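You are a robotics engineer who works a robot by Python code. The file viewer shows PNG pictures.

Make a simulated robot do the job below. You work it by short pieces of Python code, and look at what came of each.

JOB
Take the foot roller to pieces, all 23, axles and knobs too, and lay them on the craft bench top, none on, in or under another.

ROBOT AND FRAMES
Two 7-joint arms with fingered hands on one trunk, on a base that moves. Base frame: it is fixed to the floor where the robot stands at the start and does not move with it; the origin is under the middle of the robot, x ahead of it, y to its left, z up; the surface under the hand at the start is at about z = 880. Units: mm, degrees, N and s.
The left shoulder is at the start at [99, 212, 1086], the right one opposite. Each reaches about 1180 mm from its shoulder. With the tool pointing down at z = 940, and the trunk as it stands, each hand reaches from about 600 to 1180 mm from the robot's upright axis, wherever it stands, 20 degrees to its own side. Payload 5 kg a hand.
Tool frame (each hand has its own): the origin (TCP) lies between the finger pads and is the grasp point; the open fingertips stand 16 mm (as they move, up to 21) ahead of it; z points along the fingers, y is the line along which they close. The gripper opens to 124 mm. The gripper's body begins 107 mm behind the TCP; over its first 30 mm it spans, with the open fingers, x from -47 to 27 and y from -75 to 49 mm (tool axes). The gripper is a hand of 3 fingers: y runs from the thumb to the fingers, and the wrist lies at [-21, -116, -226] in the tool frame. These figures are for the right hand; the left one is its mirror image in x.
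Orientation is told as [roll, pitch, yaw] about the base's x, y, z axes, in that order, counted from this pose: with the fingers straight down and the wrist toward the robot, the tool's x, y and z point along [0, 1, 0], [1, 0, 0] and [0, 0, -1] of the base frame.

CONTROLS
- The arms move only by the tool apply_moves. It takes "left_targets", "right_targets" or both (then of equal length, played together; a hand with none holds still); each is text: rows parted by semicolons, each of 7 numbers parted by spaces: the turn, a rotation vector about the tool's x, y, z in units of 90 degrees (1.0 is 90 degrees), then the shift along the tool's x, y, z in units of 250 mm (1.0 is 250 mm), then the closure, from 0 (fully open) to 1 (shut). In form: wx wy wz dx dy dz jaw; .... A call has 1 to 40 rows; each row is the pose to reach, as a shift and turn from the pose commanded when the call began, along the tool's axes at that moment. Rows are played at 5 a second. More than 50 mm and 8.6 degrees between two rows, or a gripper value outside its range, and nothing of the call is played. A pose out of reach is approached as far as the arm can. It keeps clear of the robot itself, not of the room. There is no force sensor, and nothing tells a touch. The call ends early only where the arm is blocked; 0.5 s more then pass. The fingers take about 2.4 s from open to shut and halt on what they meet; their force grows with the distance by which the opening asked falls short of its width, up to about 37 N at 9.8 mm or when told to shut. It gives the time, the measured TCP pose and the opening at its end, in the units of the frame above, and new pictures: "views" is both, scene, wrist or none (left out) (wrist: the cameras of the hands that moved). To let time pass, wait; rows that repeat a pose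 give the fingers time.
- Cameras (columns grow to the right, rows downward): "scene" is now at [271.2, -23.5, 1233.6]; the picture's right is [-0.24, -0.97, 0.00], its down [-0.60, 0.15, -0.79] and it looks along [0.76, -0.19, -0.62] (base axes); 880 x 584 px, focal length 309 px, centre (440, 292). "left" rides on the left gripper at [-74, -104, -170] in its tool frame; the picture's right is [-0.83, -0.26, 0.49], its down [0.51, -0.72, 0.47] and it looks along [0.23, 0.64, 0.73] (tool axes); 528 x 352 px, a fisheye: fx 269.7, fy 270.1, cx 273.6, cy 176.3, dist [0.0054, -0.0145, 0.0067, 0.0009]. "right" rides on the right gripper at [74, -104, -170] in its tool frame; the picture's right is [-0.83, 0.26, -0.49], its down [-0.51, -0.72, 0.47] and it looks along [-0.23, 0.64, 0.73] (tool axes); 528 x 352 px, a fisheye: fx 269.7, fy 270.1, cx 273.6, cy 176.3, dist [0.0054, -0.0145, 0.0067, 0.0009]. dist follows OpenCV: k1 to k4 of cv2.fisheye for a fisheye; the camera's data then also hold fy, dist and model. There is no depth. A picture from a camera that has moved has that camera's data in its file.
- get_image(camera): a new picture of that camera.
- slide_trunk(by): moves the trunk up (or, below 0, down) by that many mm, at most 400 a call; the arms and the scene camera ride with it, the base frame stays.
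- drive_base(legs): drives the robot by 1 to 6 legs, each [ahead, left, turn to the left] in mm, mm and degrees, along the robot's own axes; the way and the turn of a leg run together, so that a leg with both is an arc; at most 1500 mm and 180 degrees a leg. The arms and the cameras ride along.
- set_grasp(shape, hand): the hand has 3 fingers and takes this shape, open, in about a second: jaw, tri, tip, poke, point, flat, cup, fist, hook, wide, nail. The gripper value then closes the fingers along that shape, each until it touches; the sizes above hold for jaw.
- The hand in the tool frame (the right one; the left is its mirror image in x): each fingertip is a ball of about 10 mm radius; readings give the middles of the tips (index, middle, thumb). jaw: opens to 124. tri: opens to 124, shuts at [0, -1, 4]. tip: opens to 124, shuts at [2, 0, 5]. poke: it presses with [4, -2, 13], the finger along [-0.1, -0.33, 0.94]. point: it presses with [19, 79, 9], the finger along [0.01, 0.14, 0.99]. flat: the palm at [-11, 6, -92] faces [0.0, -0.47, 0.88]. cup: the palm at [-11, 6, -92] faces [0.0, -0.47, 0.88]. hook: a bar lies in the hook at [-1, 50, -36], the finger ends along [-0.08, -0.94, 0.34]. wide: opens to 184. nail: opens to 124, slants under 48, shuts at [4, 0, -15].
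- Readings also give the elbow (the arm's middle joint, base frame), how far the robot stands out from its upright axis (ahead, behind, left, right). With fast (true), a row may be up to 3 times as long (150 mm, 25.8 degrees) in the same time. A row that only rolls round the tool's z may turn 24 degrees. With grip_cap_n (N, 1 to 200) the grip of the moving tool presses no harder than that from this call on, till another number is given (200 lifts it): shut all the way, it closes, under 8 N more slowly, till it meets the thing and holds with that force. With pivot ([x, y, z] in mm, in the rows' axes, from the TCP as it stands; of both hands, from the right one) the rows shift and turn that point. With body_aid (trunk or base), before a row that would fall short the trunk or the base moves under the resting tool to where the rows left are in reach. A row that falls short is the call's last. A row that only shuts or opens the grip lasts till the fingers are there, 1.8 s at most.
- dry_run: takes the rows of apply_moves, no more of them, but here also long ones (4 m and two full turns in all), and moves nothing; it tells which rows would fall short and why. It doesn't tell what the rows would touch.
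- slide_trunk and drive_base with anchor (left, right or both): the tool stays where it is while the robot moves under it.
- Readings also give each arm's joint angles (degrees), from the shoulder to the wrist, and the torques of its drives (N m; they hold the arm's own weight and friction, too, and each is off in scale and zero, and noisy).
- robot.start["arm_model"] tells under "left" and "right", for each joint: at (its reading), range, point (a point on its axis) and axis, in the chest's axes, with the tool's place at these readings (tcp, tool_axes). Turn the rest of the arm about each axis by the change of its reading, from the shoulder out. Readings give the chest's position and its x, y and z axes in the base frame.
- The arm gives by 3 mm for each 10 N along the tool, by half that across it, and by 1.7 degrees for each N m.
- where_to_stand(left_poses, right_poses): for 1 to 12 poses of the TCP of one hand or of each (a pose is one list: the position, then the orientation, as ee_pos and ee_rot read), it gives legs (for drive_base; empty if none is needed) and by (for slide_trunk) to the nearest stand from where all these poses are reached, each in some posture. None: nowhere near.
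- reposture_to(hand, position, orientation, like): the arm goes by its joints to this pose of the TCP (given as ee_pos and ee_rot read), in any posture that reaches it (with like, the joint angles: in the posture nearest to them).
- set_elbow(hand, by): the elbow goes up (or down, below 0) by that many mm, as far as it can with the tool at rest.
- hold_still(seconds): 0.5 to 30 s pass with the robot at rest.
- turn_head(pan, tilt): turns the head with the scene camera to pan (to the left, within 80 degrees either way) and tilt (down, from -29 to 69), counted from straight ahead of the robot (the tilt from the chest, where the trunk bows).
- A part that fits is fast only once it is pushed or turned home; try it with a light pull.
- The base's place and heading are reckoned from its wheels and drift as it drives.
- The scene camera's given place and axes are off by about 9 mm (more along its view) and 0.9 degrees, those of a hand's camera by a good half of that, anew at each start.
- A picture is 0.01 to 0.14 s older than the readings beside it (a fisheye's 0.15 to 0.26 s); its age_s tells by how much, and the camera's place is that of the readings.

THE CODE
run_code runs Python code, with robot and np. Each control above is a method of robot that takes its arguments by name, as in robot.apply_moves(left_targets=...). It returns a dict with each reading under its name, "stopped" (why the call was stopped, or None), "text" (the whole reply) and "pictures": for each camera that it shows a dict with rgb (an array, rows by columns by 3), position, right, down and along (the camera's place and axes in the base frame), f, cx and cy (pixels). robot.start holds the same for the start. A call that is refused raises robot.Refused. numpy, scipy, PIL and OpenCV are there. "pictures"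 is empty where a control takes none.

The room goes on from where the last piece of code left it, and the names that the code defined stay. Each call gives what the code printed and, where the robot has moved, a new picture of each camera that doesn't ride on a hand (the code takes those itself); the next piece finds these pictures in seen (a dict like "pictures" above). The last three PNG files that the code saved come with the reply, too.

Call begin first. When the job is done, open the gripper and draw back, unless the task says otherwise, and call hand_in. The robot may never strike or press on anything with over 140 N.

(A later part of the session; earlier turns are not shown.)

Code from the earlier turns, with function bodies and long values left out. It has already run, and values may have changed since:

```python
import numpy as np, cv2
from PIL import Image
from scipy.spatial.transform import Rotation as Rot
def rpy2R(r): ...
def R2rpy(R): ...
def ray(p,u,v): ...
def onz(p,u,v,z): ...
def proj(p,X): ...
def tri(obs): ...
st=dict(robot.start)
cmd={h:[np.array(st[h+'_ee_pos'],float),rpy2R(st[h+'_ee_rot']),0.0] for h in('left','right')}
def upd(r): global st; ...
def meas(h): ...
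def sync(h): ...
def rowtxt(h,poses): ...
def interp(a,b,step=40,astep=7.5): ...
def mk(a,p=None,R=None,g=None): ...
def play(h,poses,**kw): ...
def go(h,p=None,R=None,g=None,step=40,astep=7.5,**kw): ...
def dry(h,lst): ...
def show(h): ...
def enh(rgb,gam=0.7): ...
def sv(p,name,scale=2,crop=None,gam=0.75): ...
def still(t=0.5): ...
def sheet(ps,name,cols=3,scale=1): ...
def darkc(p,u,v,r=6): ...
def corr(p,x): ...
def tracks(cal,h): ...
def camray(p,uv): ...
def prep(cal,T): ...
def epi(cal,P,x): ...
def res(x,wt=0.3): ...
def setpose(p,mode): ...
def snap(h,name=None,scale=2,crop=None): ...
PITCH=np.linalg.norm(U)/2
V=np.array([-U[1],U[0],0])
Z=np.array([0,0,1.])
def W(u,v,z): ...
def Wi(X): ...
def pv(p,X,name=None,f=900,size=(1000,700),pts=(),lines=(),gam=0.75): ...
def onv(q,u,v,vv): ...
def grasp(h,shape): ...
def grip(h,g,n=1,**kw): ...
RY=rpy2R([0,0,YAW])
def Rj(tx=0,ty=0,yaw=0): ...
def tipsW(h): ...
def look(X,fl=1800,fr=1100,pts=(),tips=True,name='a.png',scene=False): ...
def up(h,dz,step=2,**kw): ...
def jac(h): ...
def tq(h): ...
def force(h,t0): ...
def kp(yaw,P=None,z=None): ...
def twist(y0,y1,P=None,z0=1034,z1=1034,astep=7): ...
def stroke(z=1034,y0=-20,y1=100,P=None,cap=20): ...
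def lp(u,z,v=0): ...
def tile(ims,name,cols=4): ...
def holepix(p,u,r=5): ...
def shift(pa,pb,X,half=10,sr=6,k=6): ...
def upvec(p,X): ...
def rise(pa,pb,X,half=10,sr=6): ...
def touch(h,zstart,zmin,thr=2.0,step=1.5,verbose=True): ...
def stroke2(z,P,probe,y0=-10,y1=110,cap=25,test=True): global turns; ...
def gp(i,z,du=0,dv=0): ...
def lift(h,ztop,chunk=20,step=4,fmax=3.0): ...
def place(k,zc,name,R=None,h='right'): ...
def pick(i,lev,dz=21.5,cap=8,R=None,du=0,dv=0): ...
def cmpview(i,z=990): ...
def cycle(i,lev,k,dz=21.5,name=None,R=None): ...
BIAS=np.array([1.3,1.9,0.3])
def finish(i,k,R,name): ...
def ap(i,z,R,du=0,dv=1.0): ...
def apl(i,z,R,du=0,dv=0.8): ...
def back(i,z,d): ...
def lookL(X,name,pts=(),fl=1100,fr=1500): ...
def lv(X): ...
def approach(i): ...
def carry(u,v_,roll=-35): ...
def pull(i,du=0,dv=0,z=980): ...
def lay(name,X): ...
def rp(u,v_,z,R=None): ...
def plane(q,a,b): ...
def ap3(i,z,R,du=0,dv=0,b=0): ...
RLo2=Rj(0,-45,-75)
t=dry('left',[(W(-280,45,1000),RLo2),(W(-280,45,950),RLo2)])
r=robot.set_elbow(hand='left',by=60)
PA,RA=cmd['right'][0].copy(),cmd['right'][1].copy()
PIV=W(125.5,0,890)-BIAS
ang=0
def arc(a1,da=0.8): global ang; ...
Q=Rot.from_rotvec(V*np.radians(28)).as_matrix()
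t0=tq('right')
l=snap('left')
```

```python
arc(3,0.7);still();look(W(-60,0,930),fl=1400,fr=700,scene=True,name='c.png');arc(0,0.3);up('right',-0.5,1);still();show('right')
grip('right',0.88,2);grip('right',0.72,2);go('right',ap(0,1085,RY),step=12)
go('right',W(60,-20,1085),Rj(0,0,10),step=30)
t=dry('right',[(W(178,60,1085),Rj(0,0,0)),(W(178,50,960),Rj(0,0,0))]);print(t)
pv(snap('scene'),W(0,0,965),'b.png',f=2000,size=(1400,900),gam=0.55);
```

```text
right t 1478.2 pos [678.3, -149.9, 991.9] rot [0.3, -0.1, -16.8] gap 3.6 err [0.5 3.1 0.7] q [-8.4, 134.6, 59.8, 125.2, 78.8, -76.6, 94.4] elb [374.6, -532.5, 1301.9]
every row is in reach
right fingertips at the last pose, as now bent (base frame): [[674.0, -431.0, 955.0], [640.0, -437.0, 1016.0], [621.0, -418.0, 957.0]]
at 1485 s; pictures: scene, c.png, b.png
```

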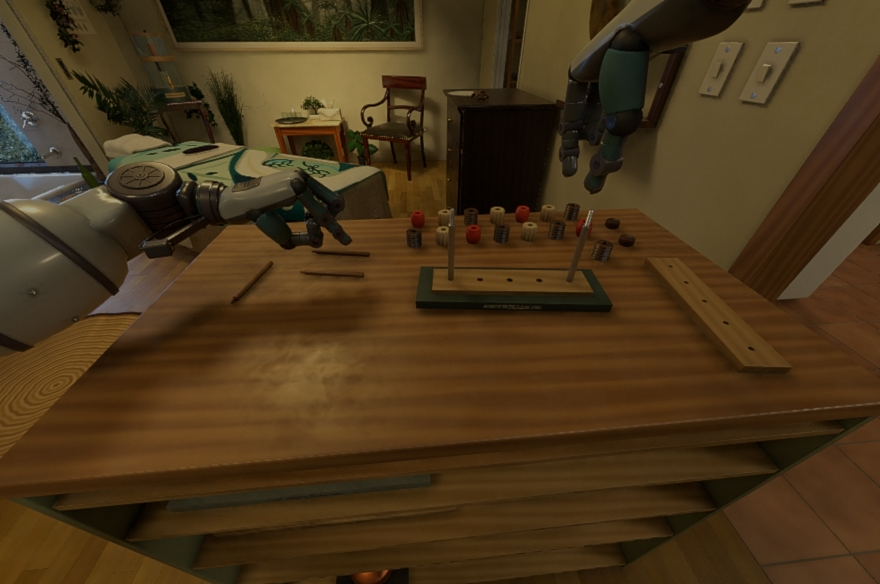

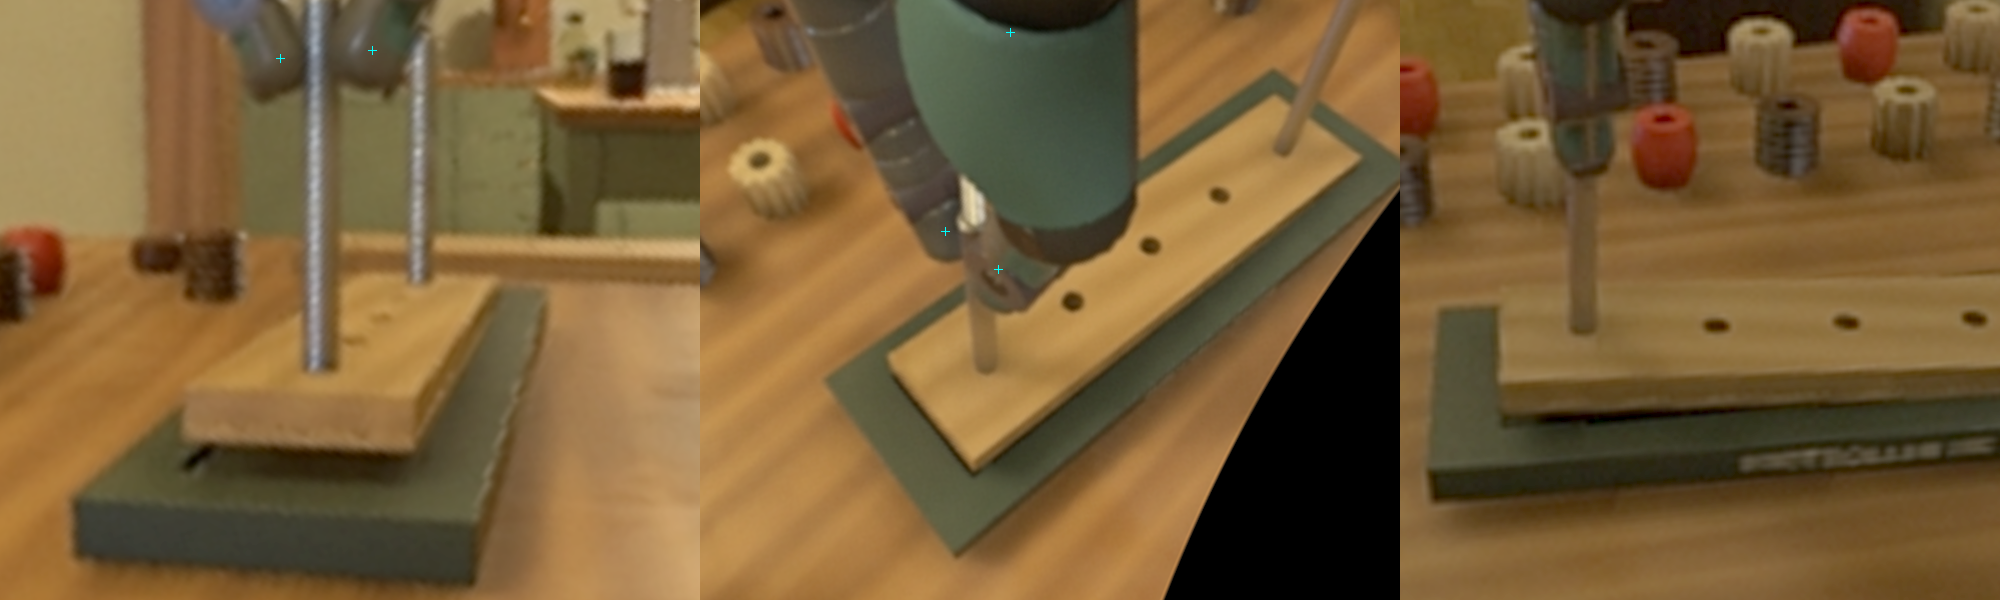

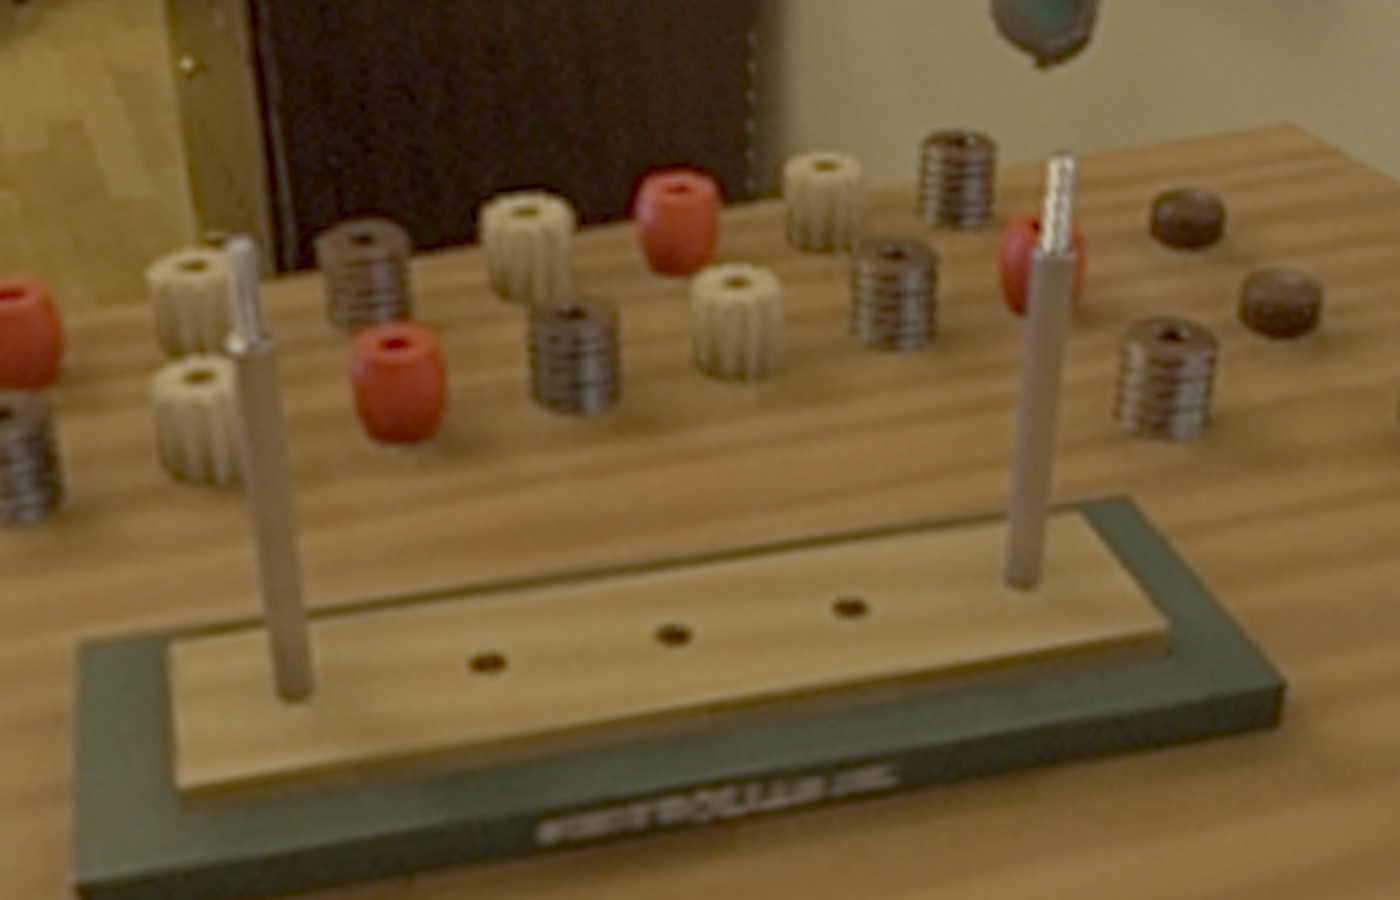

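```python
go('right',W(60,-90,1060),Rj(0,-25,45),step=25);grasp('right','poke')
go('right',*rp(0,-60,980),step=20);go('right',*rp(-42,-4,925),step=10);still();show('right')
go('left',W(-280,45,1080),step=20);go('left',W(-280,0,1080),Rj(-20,-10,-40),step=25,astep=6);grasp('left','tri');grip('left',0.75)
Rg3=Rj(-78,0,0)
print(dry('left',[(ap3(0,1060,Rg3,b=120),Rg3),(ap3(0,975,Rg3,b=50),Rg3),(ap3(0,975,Rg3),Rg3),(ap3(0,1100,Rg3),Rg3),(W(-300,-40,1100),Rj(-30,0,0)),(W(-270,-40,1000),Rj(7,0,0)),(W(-270,-40,897),Rj(7,0,0))]))
go('left',ap3(0,1060,Rg3,b=120),Rg3,step=25,astep=6);show('left')
```

```text
!!STOP None | time: 1489.5
left_ee_pos: [774.4, 11.2, 952.9]
left_ee_rot: [-0.2, -45.2, -91.6]
left_finger_gap: 0.1
left_shape: poke
left_fingertips: [[-5.1, 1.8, 3.8], [13.1, -4.4, -55.9], [-8.9, -3.5, -49.6]]
left_joint angles: [109.6, 44.1, -67.6, 90.2, 149.2, -52.1, -71.0]
left_joint torques: [41.42, 4.57, 24.09, 6.7, 2.3, 1.35, 0.37]
left_elbow: [459.1, 519.9, 965.1]
right_ee_pos: [565.1, -256.7, 1034.7]
right_ee_rot: [0.3, -26.7, 28.8]
right_finger_gap: 0.0
right_shape: poke
right_fingertips: [[6.2, -9.2, 0.0], [-12.1, -4.4, -56.2], [22.8, 5.5, -43.8]]
right_joint angles: [2.3, 85.8, 58.4, 143.8, 78.0
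right t 1493.5 pos [653.3, -209.5, 937.7] rot [0.2, -30.2, 28.0] gap 0.0 err [-0.6  0.   1.1] q [-12.4, 100.5, 48.5, 139.0, 37.0, -32.2, 63.7] elb [206.6, -674.1, 1118.8]
every row is in reach
left fingertips at the last pose, as now bent (base frame): [[711.0, 9.0, 891.0], [717.0, 32.0, 893.0], [664.0, 35.0, 893.0]]
left t 1503.6 pos [713.9, -34.2, 1085.6] rot [-78.0, 0.1, -16.6] gap 30.3 err [ 1.9  0.9 -0.3] q [132.5, 53.9, -91.3, 113.5, 133.9, -14.6, 42.4] elb [413.2, 578.2, 1096.7]
at 1504 s; pictures: scene
```

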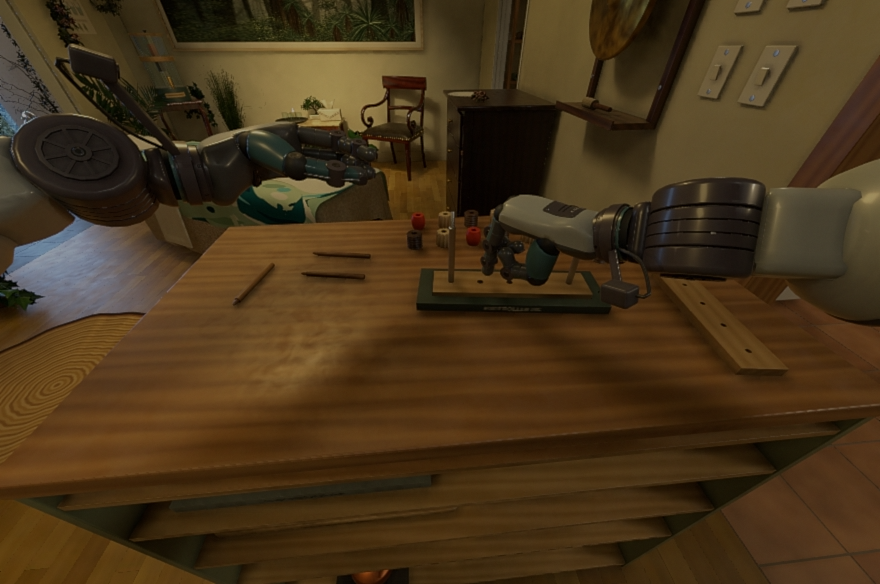

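```python
go('left',ap3(0,975,Rg3,b=60),step=20);go('left',ap3(0,975,Rg3,b=25),step=10);still();show('left')
go('right',*rp(-45,-3,912),step=5);go('right',*rp(-45,-3,909),step=1.5);still();tr0=tq('right')
for z in(905,900,895,891,888):
    go('right',*rp(-45,-3,z),step=1.5);still();F=force('right',tr0);print(z,F,meas('right')[0]-cmd['right'][0],st['right_fingertips'][0])
    if F[2]<-19: break
go('left',ap3(0,975,Rg3,du=-1,dv=0.5),step=5);still();show('left')
lookL(W(-2*PITCH,0,965),'a.png',[W(-2*PITCH,0,z) for z in(905,975,1002)],fl=1000,fr=1000)
```

```text
left t 1506.9 pos [688.7, -123.6, 980.4] rot [-77.9, 0.0, -16.6] gap 30.3 err [ 3.3  0.5 -0.7] q [133.7, 44.4, -105.9, 116.1, 127.4, 3.2, 45.0] elb [469.7, 523.5, 1100.2]
905 [ 0.4  0.2 -1.2] [ 1.2 -0.6  0.4] [5.4, 1.9, 4.6]
900 [-0.5 -0.8 -6.9] [ 1.1 -0.6  4.5] [3.9, 3.5, 3.5]
895 [ -7.1  -7.3 -14.5] [2.2 0.8 8.7] [5.5, -1.8, 3.1]
891 [ -7.6  -7.9 -19.7] [ 1.8  0.6 12.4] [5.5, -1.5, 2.4]
left t 1518.2 pos [679.0, -147.3, 975.2] rot [-77.9, -0.1, -16.6] gap 30.3 err [-0.1 -0.6 -0.7] q [136.8, 40.9, -110.4, 116.3, 129.3, 7.7, 44.9] elb [482.1, 498.7, 1119.0]
at 1518 s; pictures: scene, a.png
```

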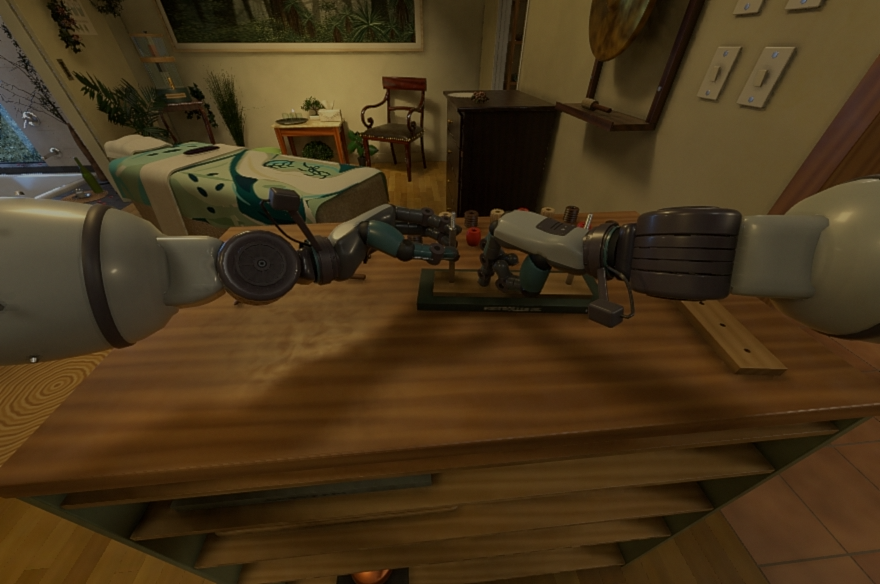

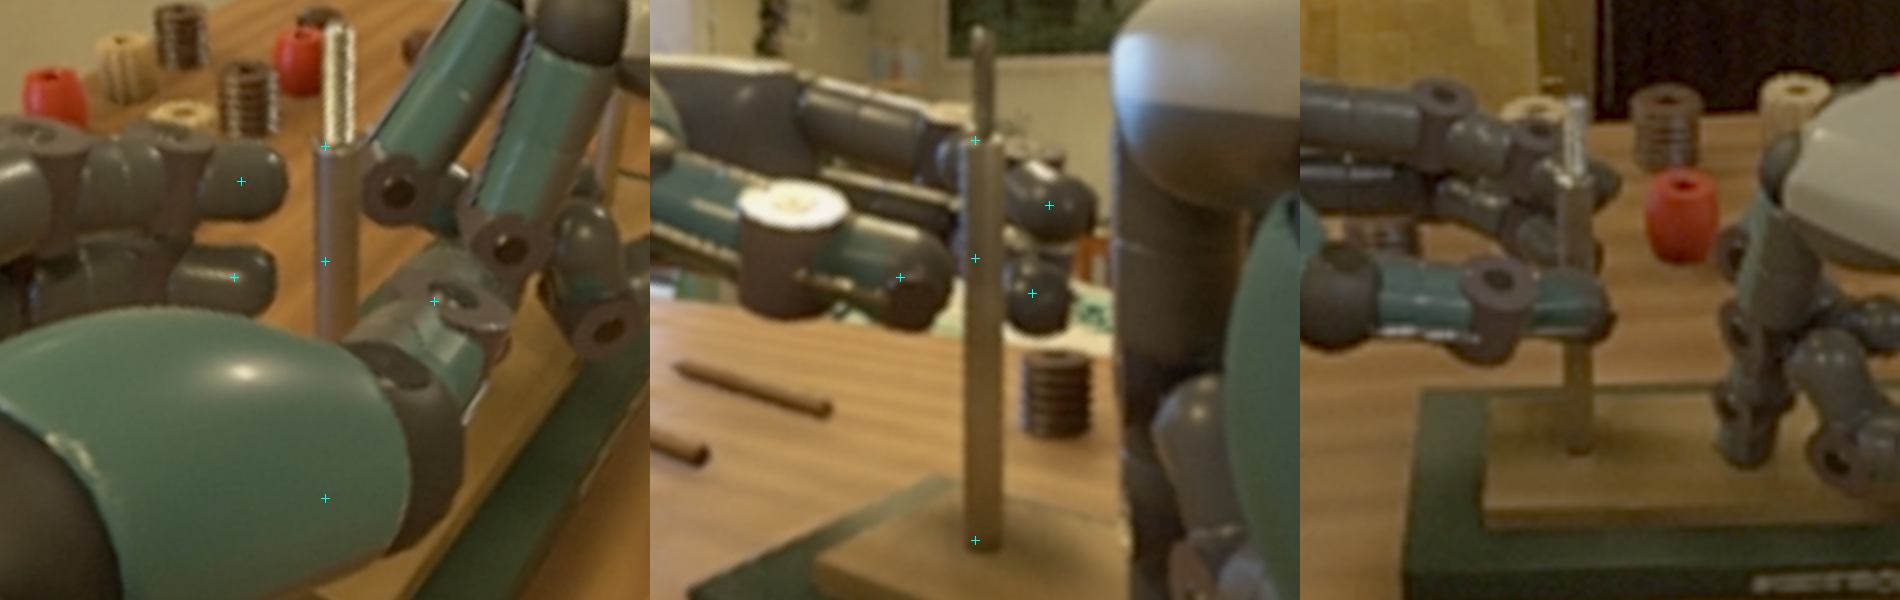

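```python
go('left',ap3(0,975,Rg3,du=2.5,dv=-1.5),step=2)
grip('left',0.86);grip('left',1.0,2,grip_cap_n=22);still();print(st['left_finger_gap'],st['left_fingertips'])
t0=tq('left');ra=snap('right');lookL(W(-2*PITCH,0,965),'a.png',fl=1000,fr=1000)
for k in range(12):
    up('left',1.5,1.5);still();F=force('left',t0);rb=snap('right')
    print(F,st['left_finger_gap'],meas('left')[0]-cmd['left'][0],force('right',tr0)[2].round(1),'rod %.1f rail %.1f'%(rise(ra,rb,W(-2*PITCH+2,-1.5,1024),6,9),rise(ra,rb,W(-124,-29,904),7,9)))
    if F[2]>15 or st['left_finger_gap']<1.5: break
print(st['left_fingertips']);lookL(W(-2*PITCH,0,965),'b.png',fl=1000,fr=1000)
```

```text
2.5 [[-11.3, 9.3, 5.8], [12.2, 11.5, 4.5], [0.4, -11.5, 4.1]]
[-0.5  0.5  2.1] 2.5 [ 1.7 -2.8 -2.8] -20.2 rod 0.0 rail -0.1
[ 1.1 -0.3  6.2] 2.6 [ 0.9 -2.7 -3.3] -20.5 rod 0.0 rail -0.1
[-0.2 -0.9  8.7] 1.1 [ 0.9 -2.5 -4.3] -20.2 rod 0.0 rail -0.1
[[-11.9, 8.8, 6.6], [12.3, 11.4, 4.4], [0.4, -11.5, 4.1]]
at 1525 s; pictures: scene, a.png, b.png
```

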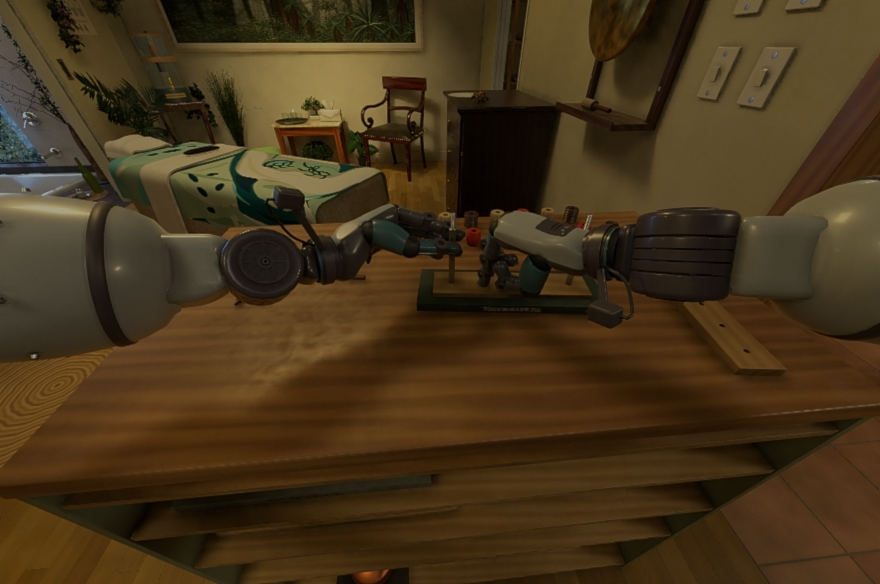

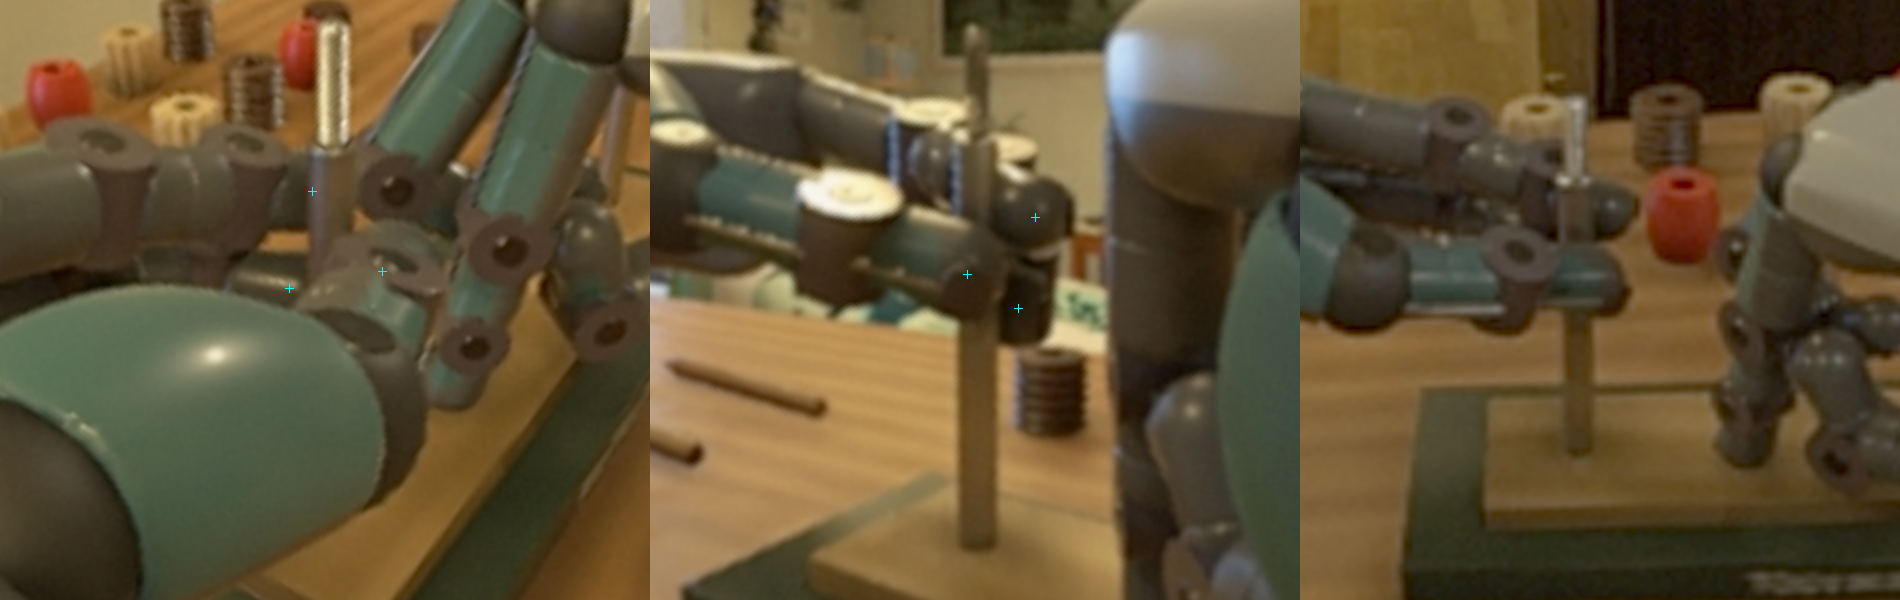

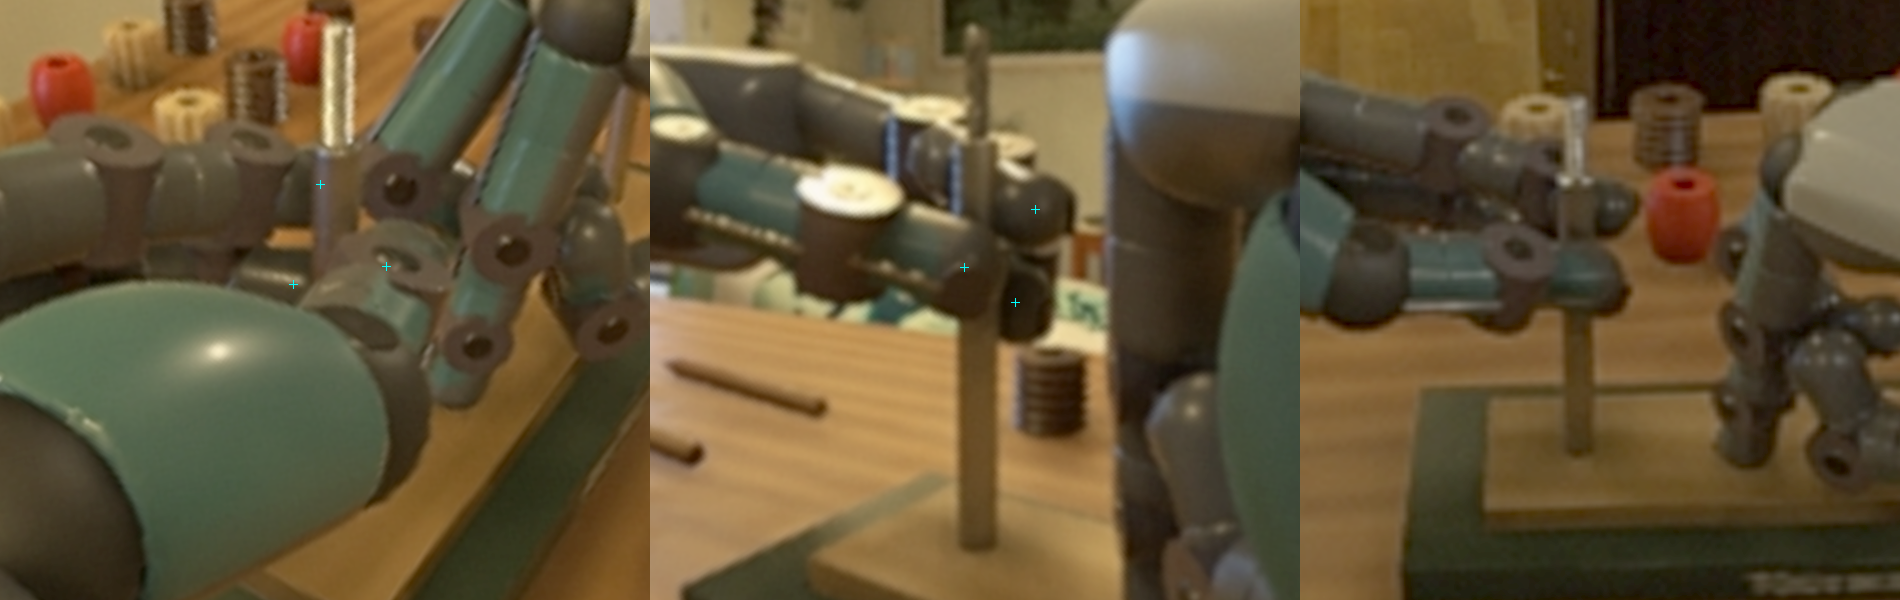

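```python
for k in range(8):
    up('left',1.5,1.5);still();F=force('left',t0);rb=snap('right');rr=rise(ra,rb,W(-2*PITCH+2,-1.5,1024),6,9)
    print(F,st['left_finger_gap'],meas('left')[0]-cmd['left'][0],force('right',tr0)[2].round(1),'rod %.1f rail %.1f'%(rr,rise(ra,rb,W(-124,-29,904),7,9)))
    if F[2]>16 or rr>2: break
print(st['left_fingertips']);lookL(W(-2*PITCH,0,965),'b.png',fl=1000,fr=1000)
```

```text
[-0.2 -0.6 11. ] 1.0 [ 1.4 -1.4 -4.3] -21.1 rod 0.1 rail -0.1
[ 0.7  0.1 13.5] 1.5 [ 1.1 -3.  -5.1] -21.0 rod 0.1 rail -0.1
[-0.2  1.  14.2] 1.5 [ 0.6 -3.  -6. ] -21.7 rod 0.0 rail -0.2
[ 0.6  1.9 13.8] 1.2 [-0.1 -3.6 -6.1] -20.3 rod -0.0 rail -0.2
[ 0.6  2.8 14.7] 1.1 [-0.5 -3.5 -7.1] -21.2 rod -0.0 rail -0.3
[ 1.7  2.5 15.2] 1.1 [ 1.  -3.7 -7.2] -21.1 rod -0.0 rail -0.2
[ 3.   3.6 15.8] 1.0 [-0.4 -5.  -7.3] -22.1 rod -0.1 rail -0.4
[ 3.2  2.7 15.1] 0.8 [-1.4 -4.7 -6.6] -21.6 rod -0.0 rail -0.2
[[-10.9, 7.0, 5.0], [11.8, 11.3, 5.4], [4.5, -11.4, 3.0]]
at 1533 s; pictures: scene, b.png
```

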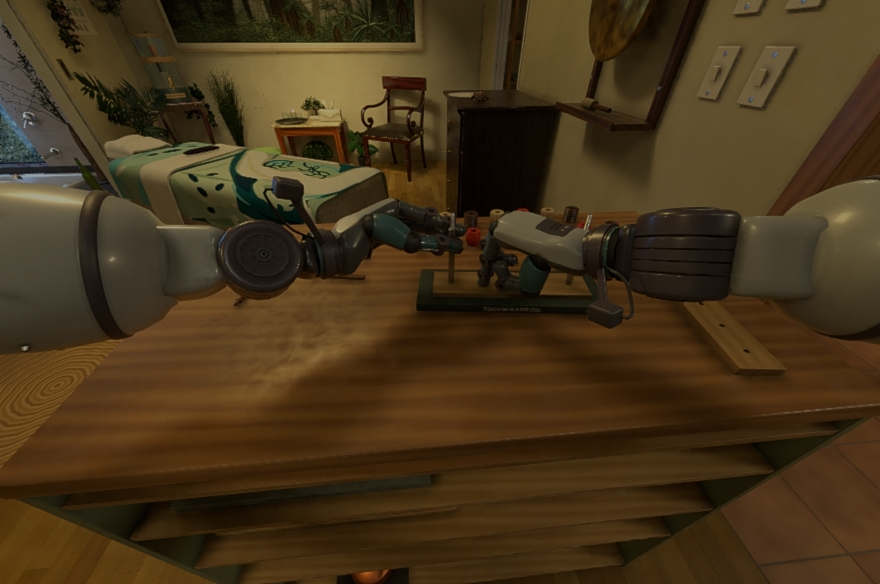

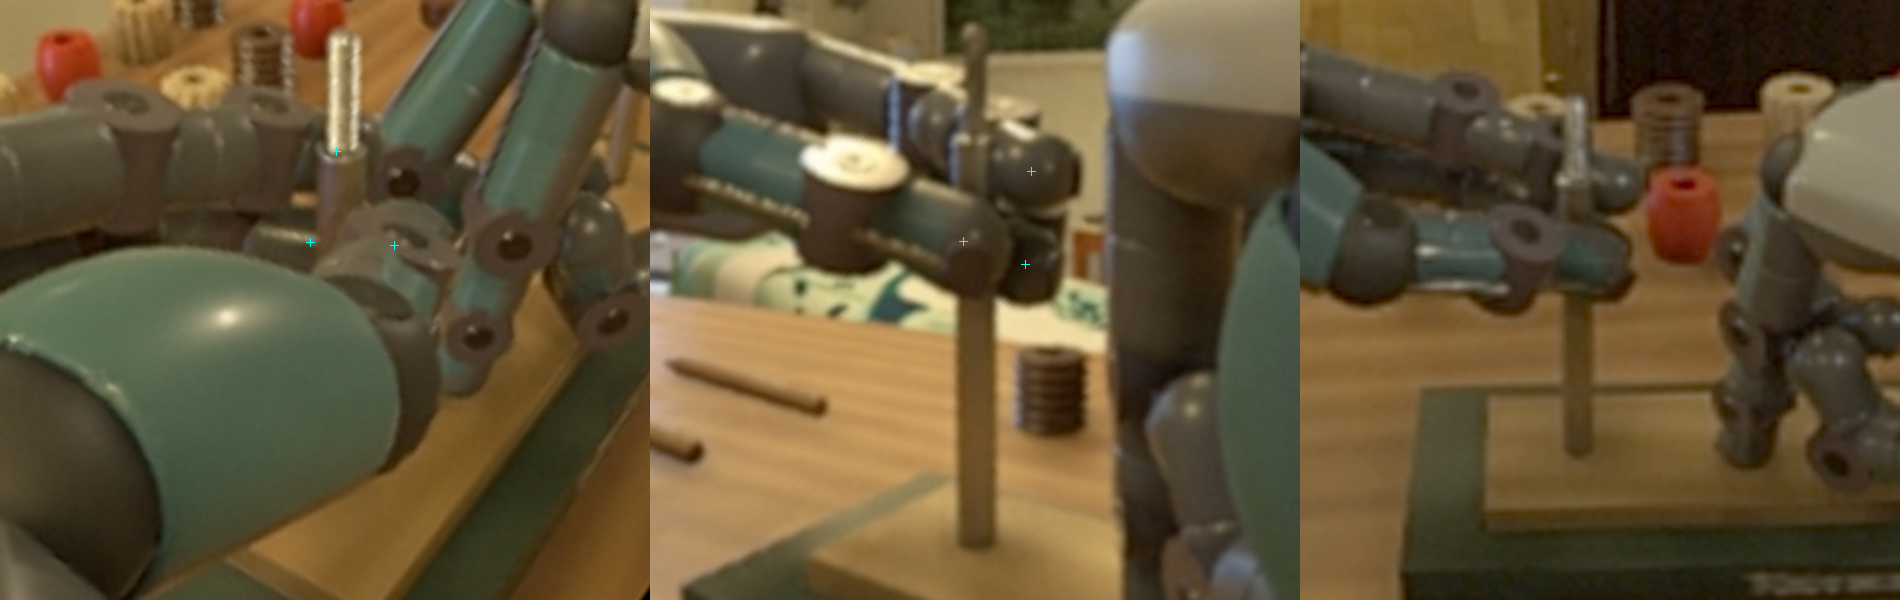

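```python
up('left',-7,1.5);grip('left',0.78,2);still();print(force('left',t0))
def sp(yaw,z=968,du=2.0,dv=-1.5):
    R=Rj(-84,0,yaw);return ap3(0,z,R,du=du,dv=dv),R
def stw(y0,y1,astep=4):
    n=int(np.ceil(abs(y1-y0)/astep));return play('left',[(*sp(y),cmd['left'][2]) for y in np.linspace(y0,y1,n+1)[1:]])
print(dry('left',[sp(0),sp(-20),sp(10),sp(35)]))
go('left',*sp(0),step=3,astep=3);stw(0,-20);still();show('left')
grip('left',0.86);grip('left',1.0,2,grip_cap_n=35);still();print(st['left_finger_gap'],st['left_fingertips'])
ra=snap('right');ims=[pv(ra,W(-95,-1,1005),f=3000,size=(400,600),gam=0.55)['im']]
for a,b in((-20,0),(0,18),(18,35)):
    stw(a,b,3);still();show('left');print(st['left_fingertips'],tq('left'))
    ims.append(pv(snap('right'),W(-95,-1,1005),f=3000,size=(400,600),gam=0.55)['im'])
tile(ims,'a.png');lookL(W(-2*PITCH,0,965),'b.png',fl=1000,fr=1000)
```

```text
[ 1.5 -3.7 -0.2]
every row is in reach
left fingertips at the last pose, as now bent (base frame): [[700.0, -148.0, 980.0], [698.0, -145.0, 957.0], [653.0, -161.0, 969.0]]
!!STOP stopped in row 5 (left hand): the arm was blocked; the commanded pose is now the measured one | time: 1539.8
left_ee_pos: [682.7, -147.4, 977.1]
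left_ee_rot: [-83.6, -0.2, -29.1]
left_finger_gap: 27.1
left_shape: tri
left_fingertips: [[-11.2, 23.0, 5.7], [11.7, 22.8, 5.2], [-0.2, -25.0, 4.0]]
left_joint angles: [105.8, 39.2, -73.9, 107.0, 131.5, -21.1, 29.8]
left_joint torques: [38.22, 3.45, 26.66, 8.19, -0.34, 1.48, 0.6]
left_elbow: [473.6, 488.5, 938.3]
right_ee_pos: [660.4, -205.8, 918.4]
right_ee_rot: [0.0, -31.0, 28.3]
right_finger_gap: 0.0
right_shape: poke
right_fingertips: [[6.6, -5.9, 1.7], [-12.1, -4.4, -56.2], [8.0, -5.0, -50.3]]
right_joint angles: [-20.8, 100.8, 52.6, 138.4,
left t 1540.3 pos [682.0, -146.6, 976.8] rot [-83.5, -0.2, -29.0] gap 27.1 err [-0.7  0.8 -0.3] q [104.2, 38.8, -71.8, 107.0, 128.0, -22.2, 32.4] elb [466.3, 484.4, 924.4]
2.7 [[-12.6, 4.9, 4.1], [12.8, 6.3, 3.8], [0.3, -7.0, 0.8]]
!!STOP stopped in row 2 (left hand): the arm was blocked; the commanded pose is now the measured one | time: 1544.5
left_ee_pos: [685.1, -140.1, 983.2]
left_ee_rot: [-83.5, -0.9, -30.9]
left_finger_gap: 1.5
left_shape: tri
left_fingertips: [[-12.6, 4.9, 4.1], [11.8, 5.0, 4.0], [1.5, -9.2, 2.3]]
left_joint angles: [102.9, 38.2, -69.1, 105.4, 129.6, -26.0, 30.0]
left_joint torques: [32.01, -0.85, 18.79, 6.66, 0.69, 1.58, 0.03]
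left_elbow: [470.5, 483.5, 918.0]
right_ee_pos: [660.1, -204.1, 918.7]
right_ee_rot: [0.1, -30.9, 28.2]
right_finger_gap: 0.0
right_shape: poke
right_fingertips: [[5.6, -5.5, 1.8], [-12.1, -4.4, -56.2], [7.2, -3.4, -49.8]]
right_joint angles: [-20.8, 101.1, 52.5, 138.1, 29.
left t 1545.0 pos [685.2, -140.8, 983.4] rot [-83.5, -0.8, -30.9] gap 1.5 err [ 0.1 -0.7  0.2] q [102.9, 38.1, -69.0, 105.4, 129.6, -26.0, 29.9] elb [470.3, 480.7, 920.6]
[[-12.6, 4.9, 4.1], [11.8, 5.0, 4.0], [1.5, -9.2, 2.3]] [32.9  4.1 18.6  7.5  0.7  1.5  0.1]
Traceback (most recent call last):
  File "code89", line 12, in <module>
    stw(a,b,3);still();show('left');print(st['left_fingertips'],tq('left'))
    ~~~^^^^^^^
  File "code89", line 6, in stw
    n=int(np.ceil(abs(y1-y0)/astep));return play('left',[(*sp(y),cmd['left'][2]) for y in np.linspace(y0,y1,n+1)[1:]])
                                            ~~~~^^^^^^^^^^^^^^^^^^^^^^^^^^^^^^^^^^^^^^^^^^^^^^^^^^^^^^^^^^^^^^^^^^^^^^
  File "code3", line 30, in play
    r=robot.apply_moves(**{h+'_targets':rowtxt(h,ch)},**kw);upd(r)
Refused: row 1 steps farther than a row can; nothing moved
at 1545 s; pictures: scene
```

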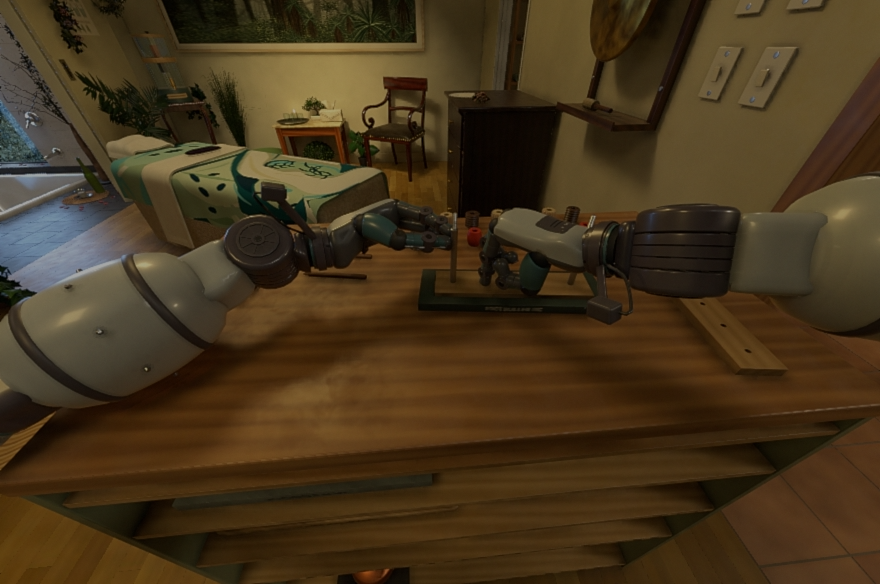

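```python
import inspect
X=W(-96.6,0,985)
lookL(X,'a.png')
s=snap('scene');Image.fromarray(enh(s['rgb'],0.7)).resize((1320,876)).save('b.png')
print(Wi(np.array(st['left_ee_pos'])), [Wi(t) for t in tipsW('left')])
```

```text
[-107.8    4.4  983.4] [array([-101.3,    7.6,  995.5]), array([-103.9,    8.7,  971.3]), array([-108. ,   -5. ,  981.5])]
at 1545 s; pictures: a.png, b.png
```

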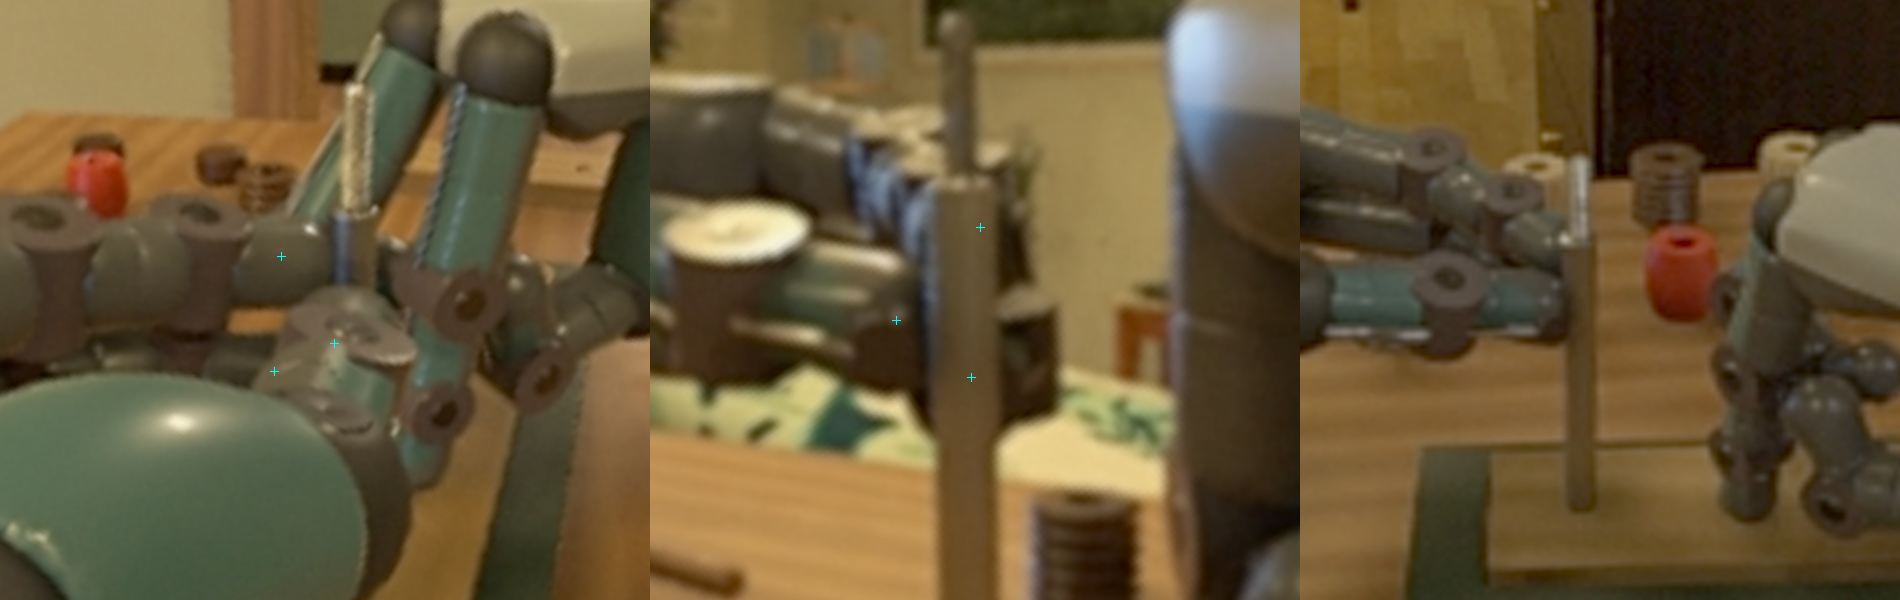

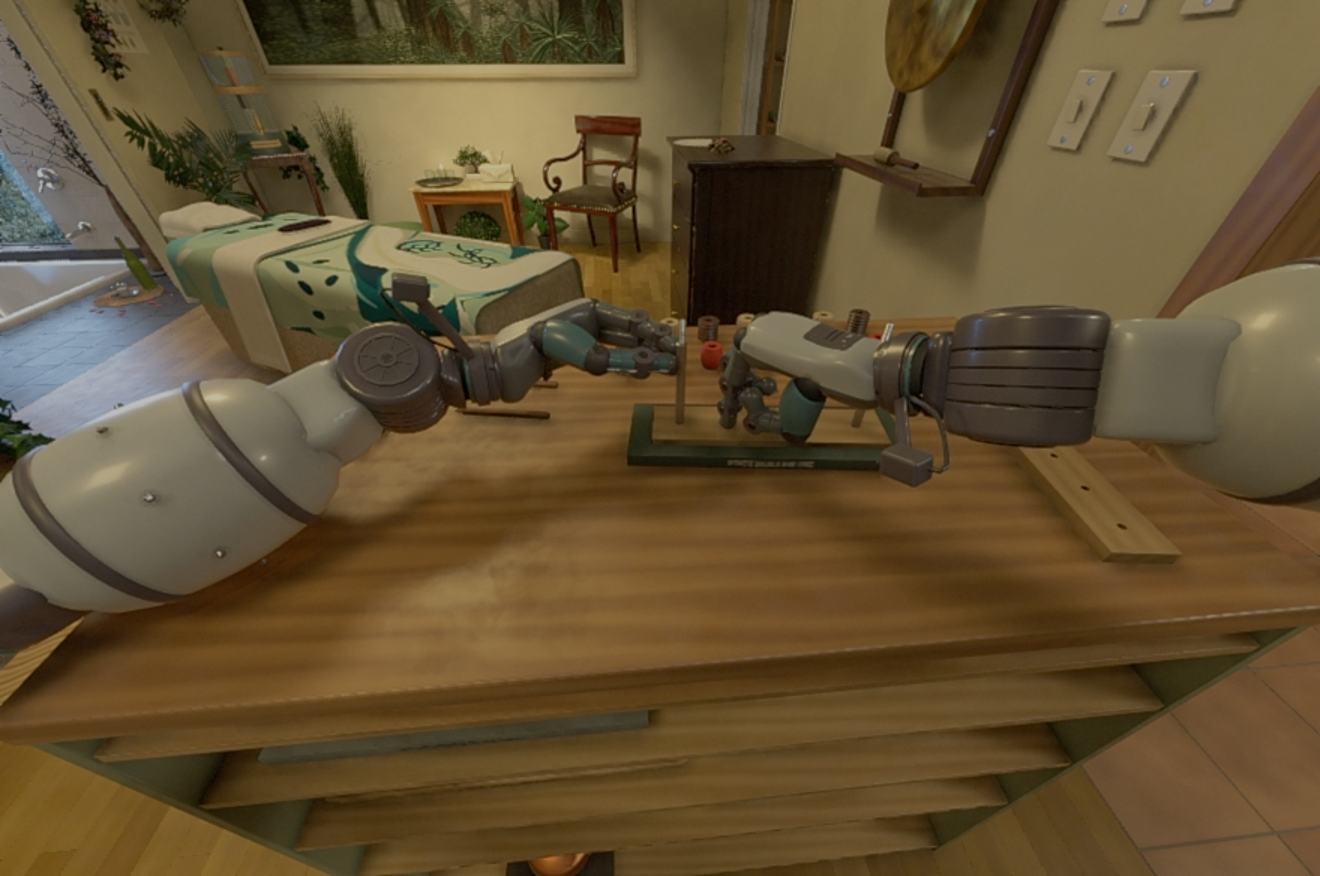

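```python
class Abort(Exception): pass
def must(ok):
    if not ok: raise Abort('stopped')
r=robot.set_elbow(hand='left',by=150);upd(r);print(r['stopped'],r['text'][:300]);show('left')
sync('left')
```

```text
None time: 1546.5
left_ee_pos: [686.4, -139.5, 979.8]
left_ee_rot: [-83.6, -0.5, -30.8]
left_finger_gap: 1.6
left_shape: tri
left_fingertips: [[-12.6, 4.9, 4.1], [12.9, 6.5, 3.6], [-0.8, -8.7, 2.8]]
left_joint angles: [117.1, 40.3, -88.0, 105.2, 163.5, -19.0, 2.6]
left_joint torques: [40.53, 0.97, 24.09,
left t 1546.5 pos [686.4, -139.5, 979.8] rot [-83.6, -0.5, -30.8] gap 1.6 err [ 1.3  0.6 -3.4] q [117.1, 40.3, -88.0, 105.2, 163.5, -19.0, 2.6] elb [482.5, 498.5, 1002.5]
at 1547 s; pictures: scene
```

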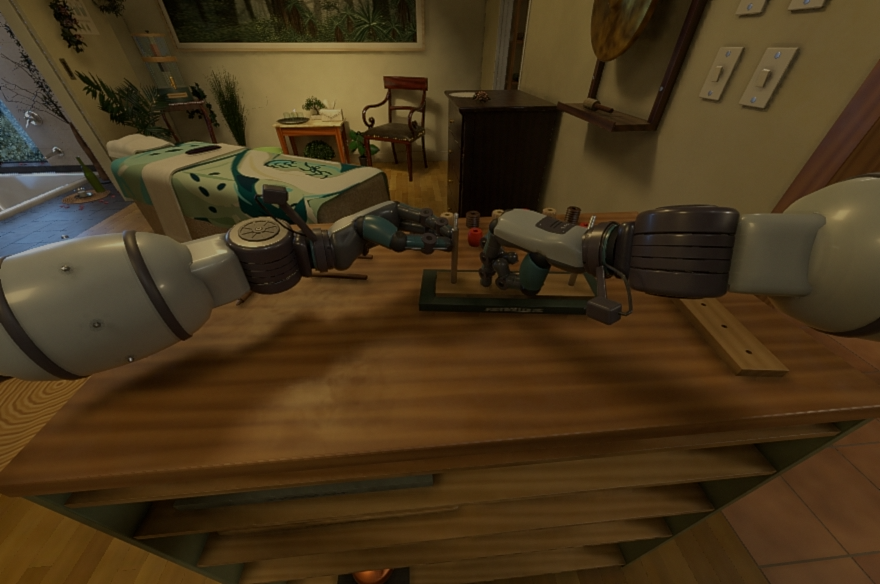

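```python
p,R,_=cmd['left']
must(go('left',p-R[:,2]*20+Z*15,step=8));show('left')
must(up('left',100,25));show('left')
grip('left',0.6,3,grip_cap_n=10)
p,R=rp(-45,-3,915);must(go('right',p,R,step=4));show('right')
p,R=rp(-20,-40,960);must(go('right',p,R,step=20));show('right')
```

```text
left t 1548.5 pos [694.9, -122.9, 998.6] rot [-83.5, -0.5, -30.9] gap 0.0 err [-1.7 -0.5  1.6] q [116.3, 41.7, -84.2, 104.8, 157.0, -21.8, 9.7] elb [475.9, 506.2, 1001.9]
left t 1550.0 pos [694.3, -122.4, 1099.2] rot [-83.4, -0.6, -30.9] gap 0.0 err [-2.3  0.   2.2] q [117.9, 40.7, -74.1, 105.3, 138.6, -26.2, 34.0] elb [479.0, 501.2, 1018.1]
right t 1553.2 pos [662.0, -205.8, 939.8] rot [0.1, -30.9, 28.1] gap 0.0 err [ 6.3  1.1 13.2] q [-17.1, 100.8, 52.3, 138.2, 35.3, -31.9, 64.5] elb [215.0, -674.3, 1119.6]
right t 1554.6 pos [620.4, -220.2, 983.1] rot [0.1, -30.9, 28.1] gap 0.0 err [ 7.3  0.1 11.5] q [-8.3, 93.7, 52.6, 142.7, 50.9, -36.3, 51.3] elb [161.0, -687.3, 1095.6]
at 1555 s; pictures: scene
```

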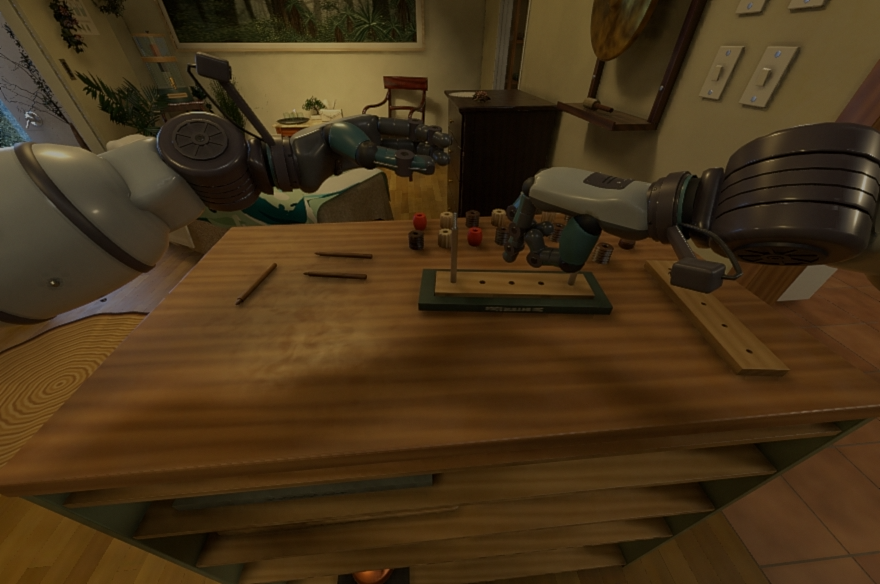

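```python
sync('right');sync('left')
must(go('right',cmd['right'][0]+Z*130+V*20,step=25));show('right')
RLo=Rj(0,-40,-75)
print(dry('left',[(W(-310,40,1100),RLo)]))
```

```text
right t 1556.2 pos [638.0, -224.9, 1113.2] rot [0.1, -30.8, 28.1] gap 0.0 err [-1.6  1.   0.1] q [3.5, 99.6, 58.1, 135.0, 75.4, -41.9, 40.6] elb [181.8, -679.4, 1152.2]
every row is in reach
left fingertips at the last pose, as now bent (base frame): [[765.0, 14.0, 1117.0], [789.0, 13.0, 1117.0], [779.0, 69.0, 1073.0]]
at 1556 s; pictures: scene
```

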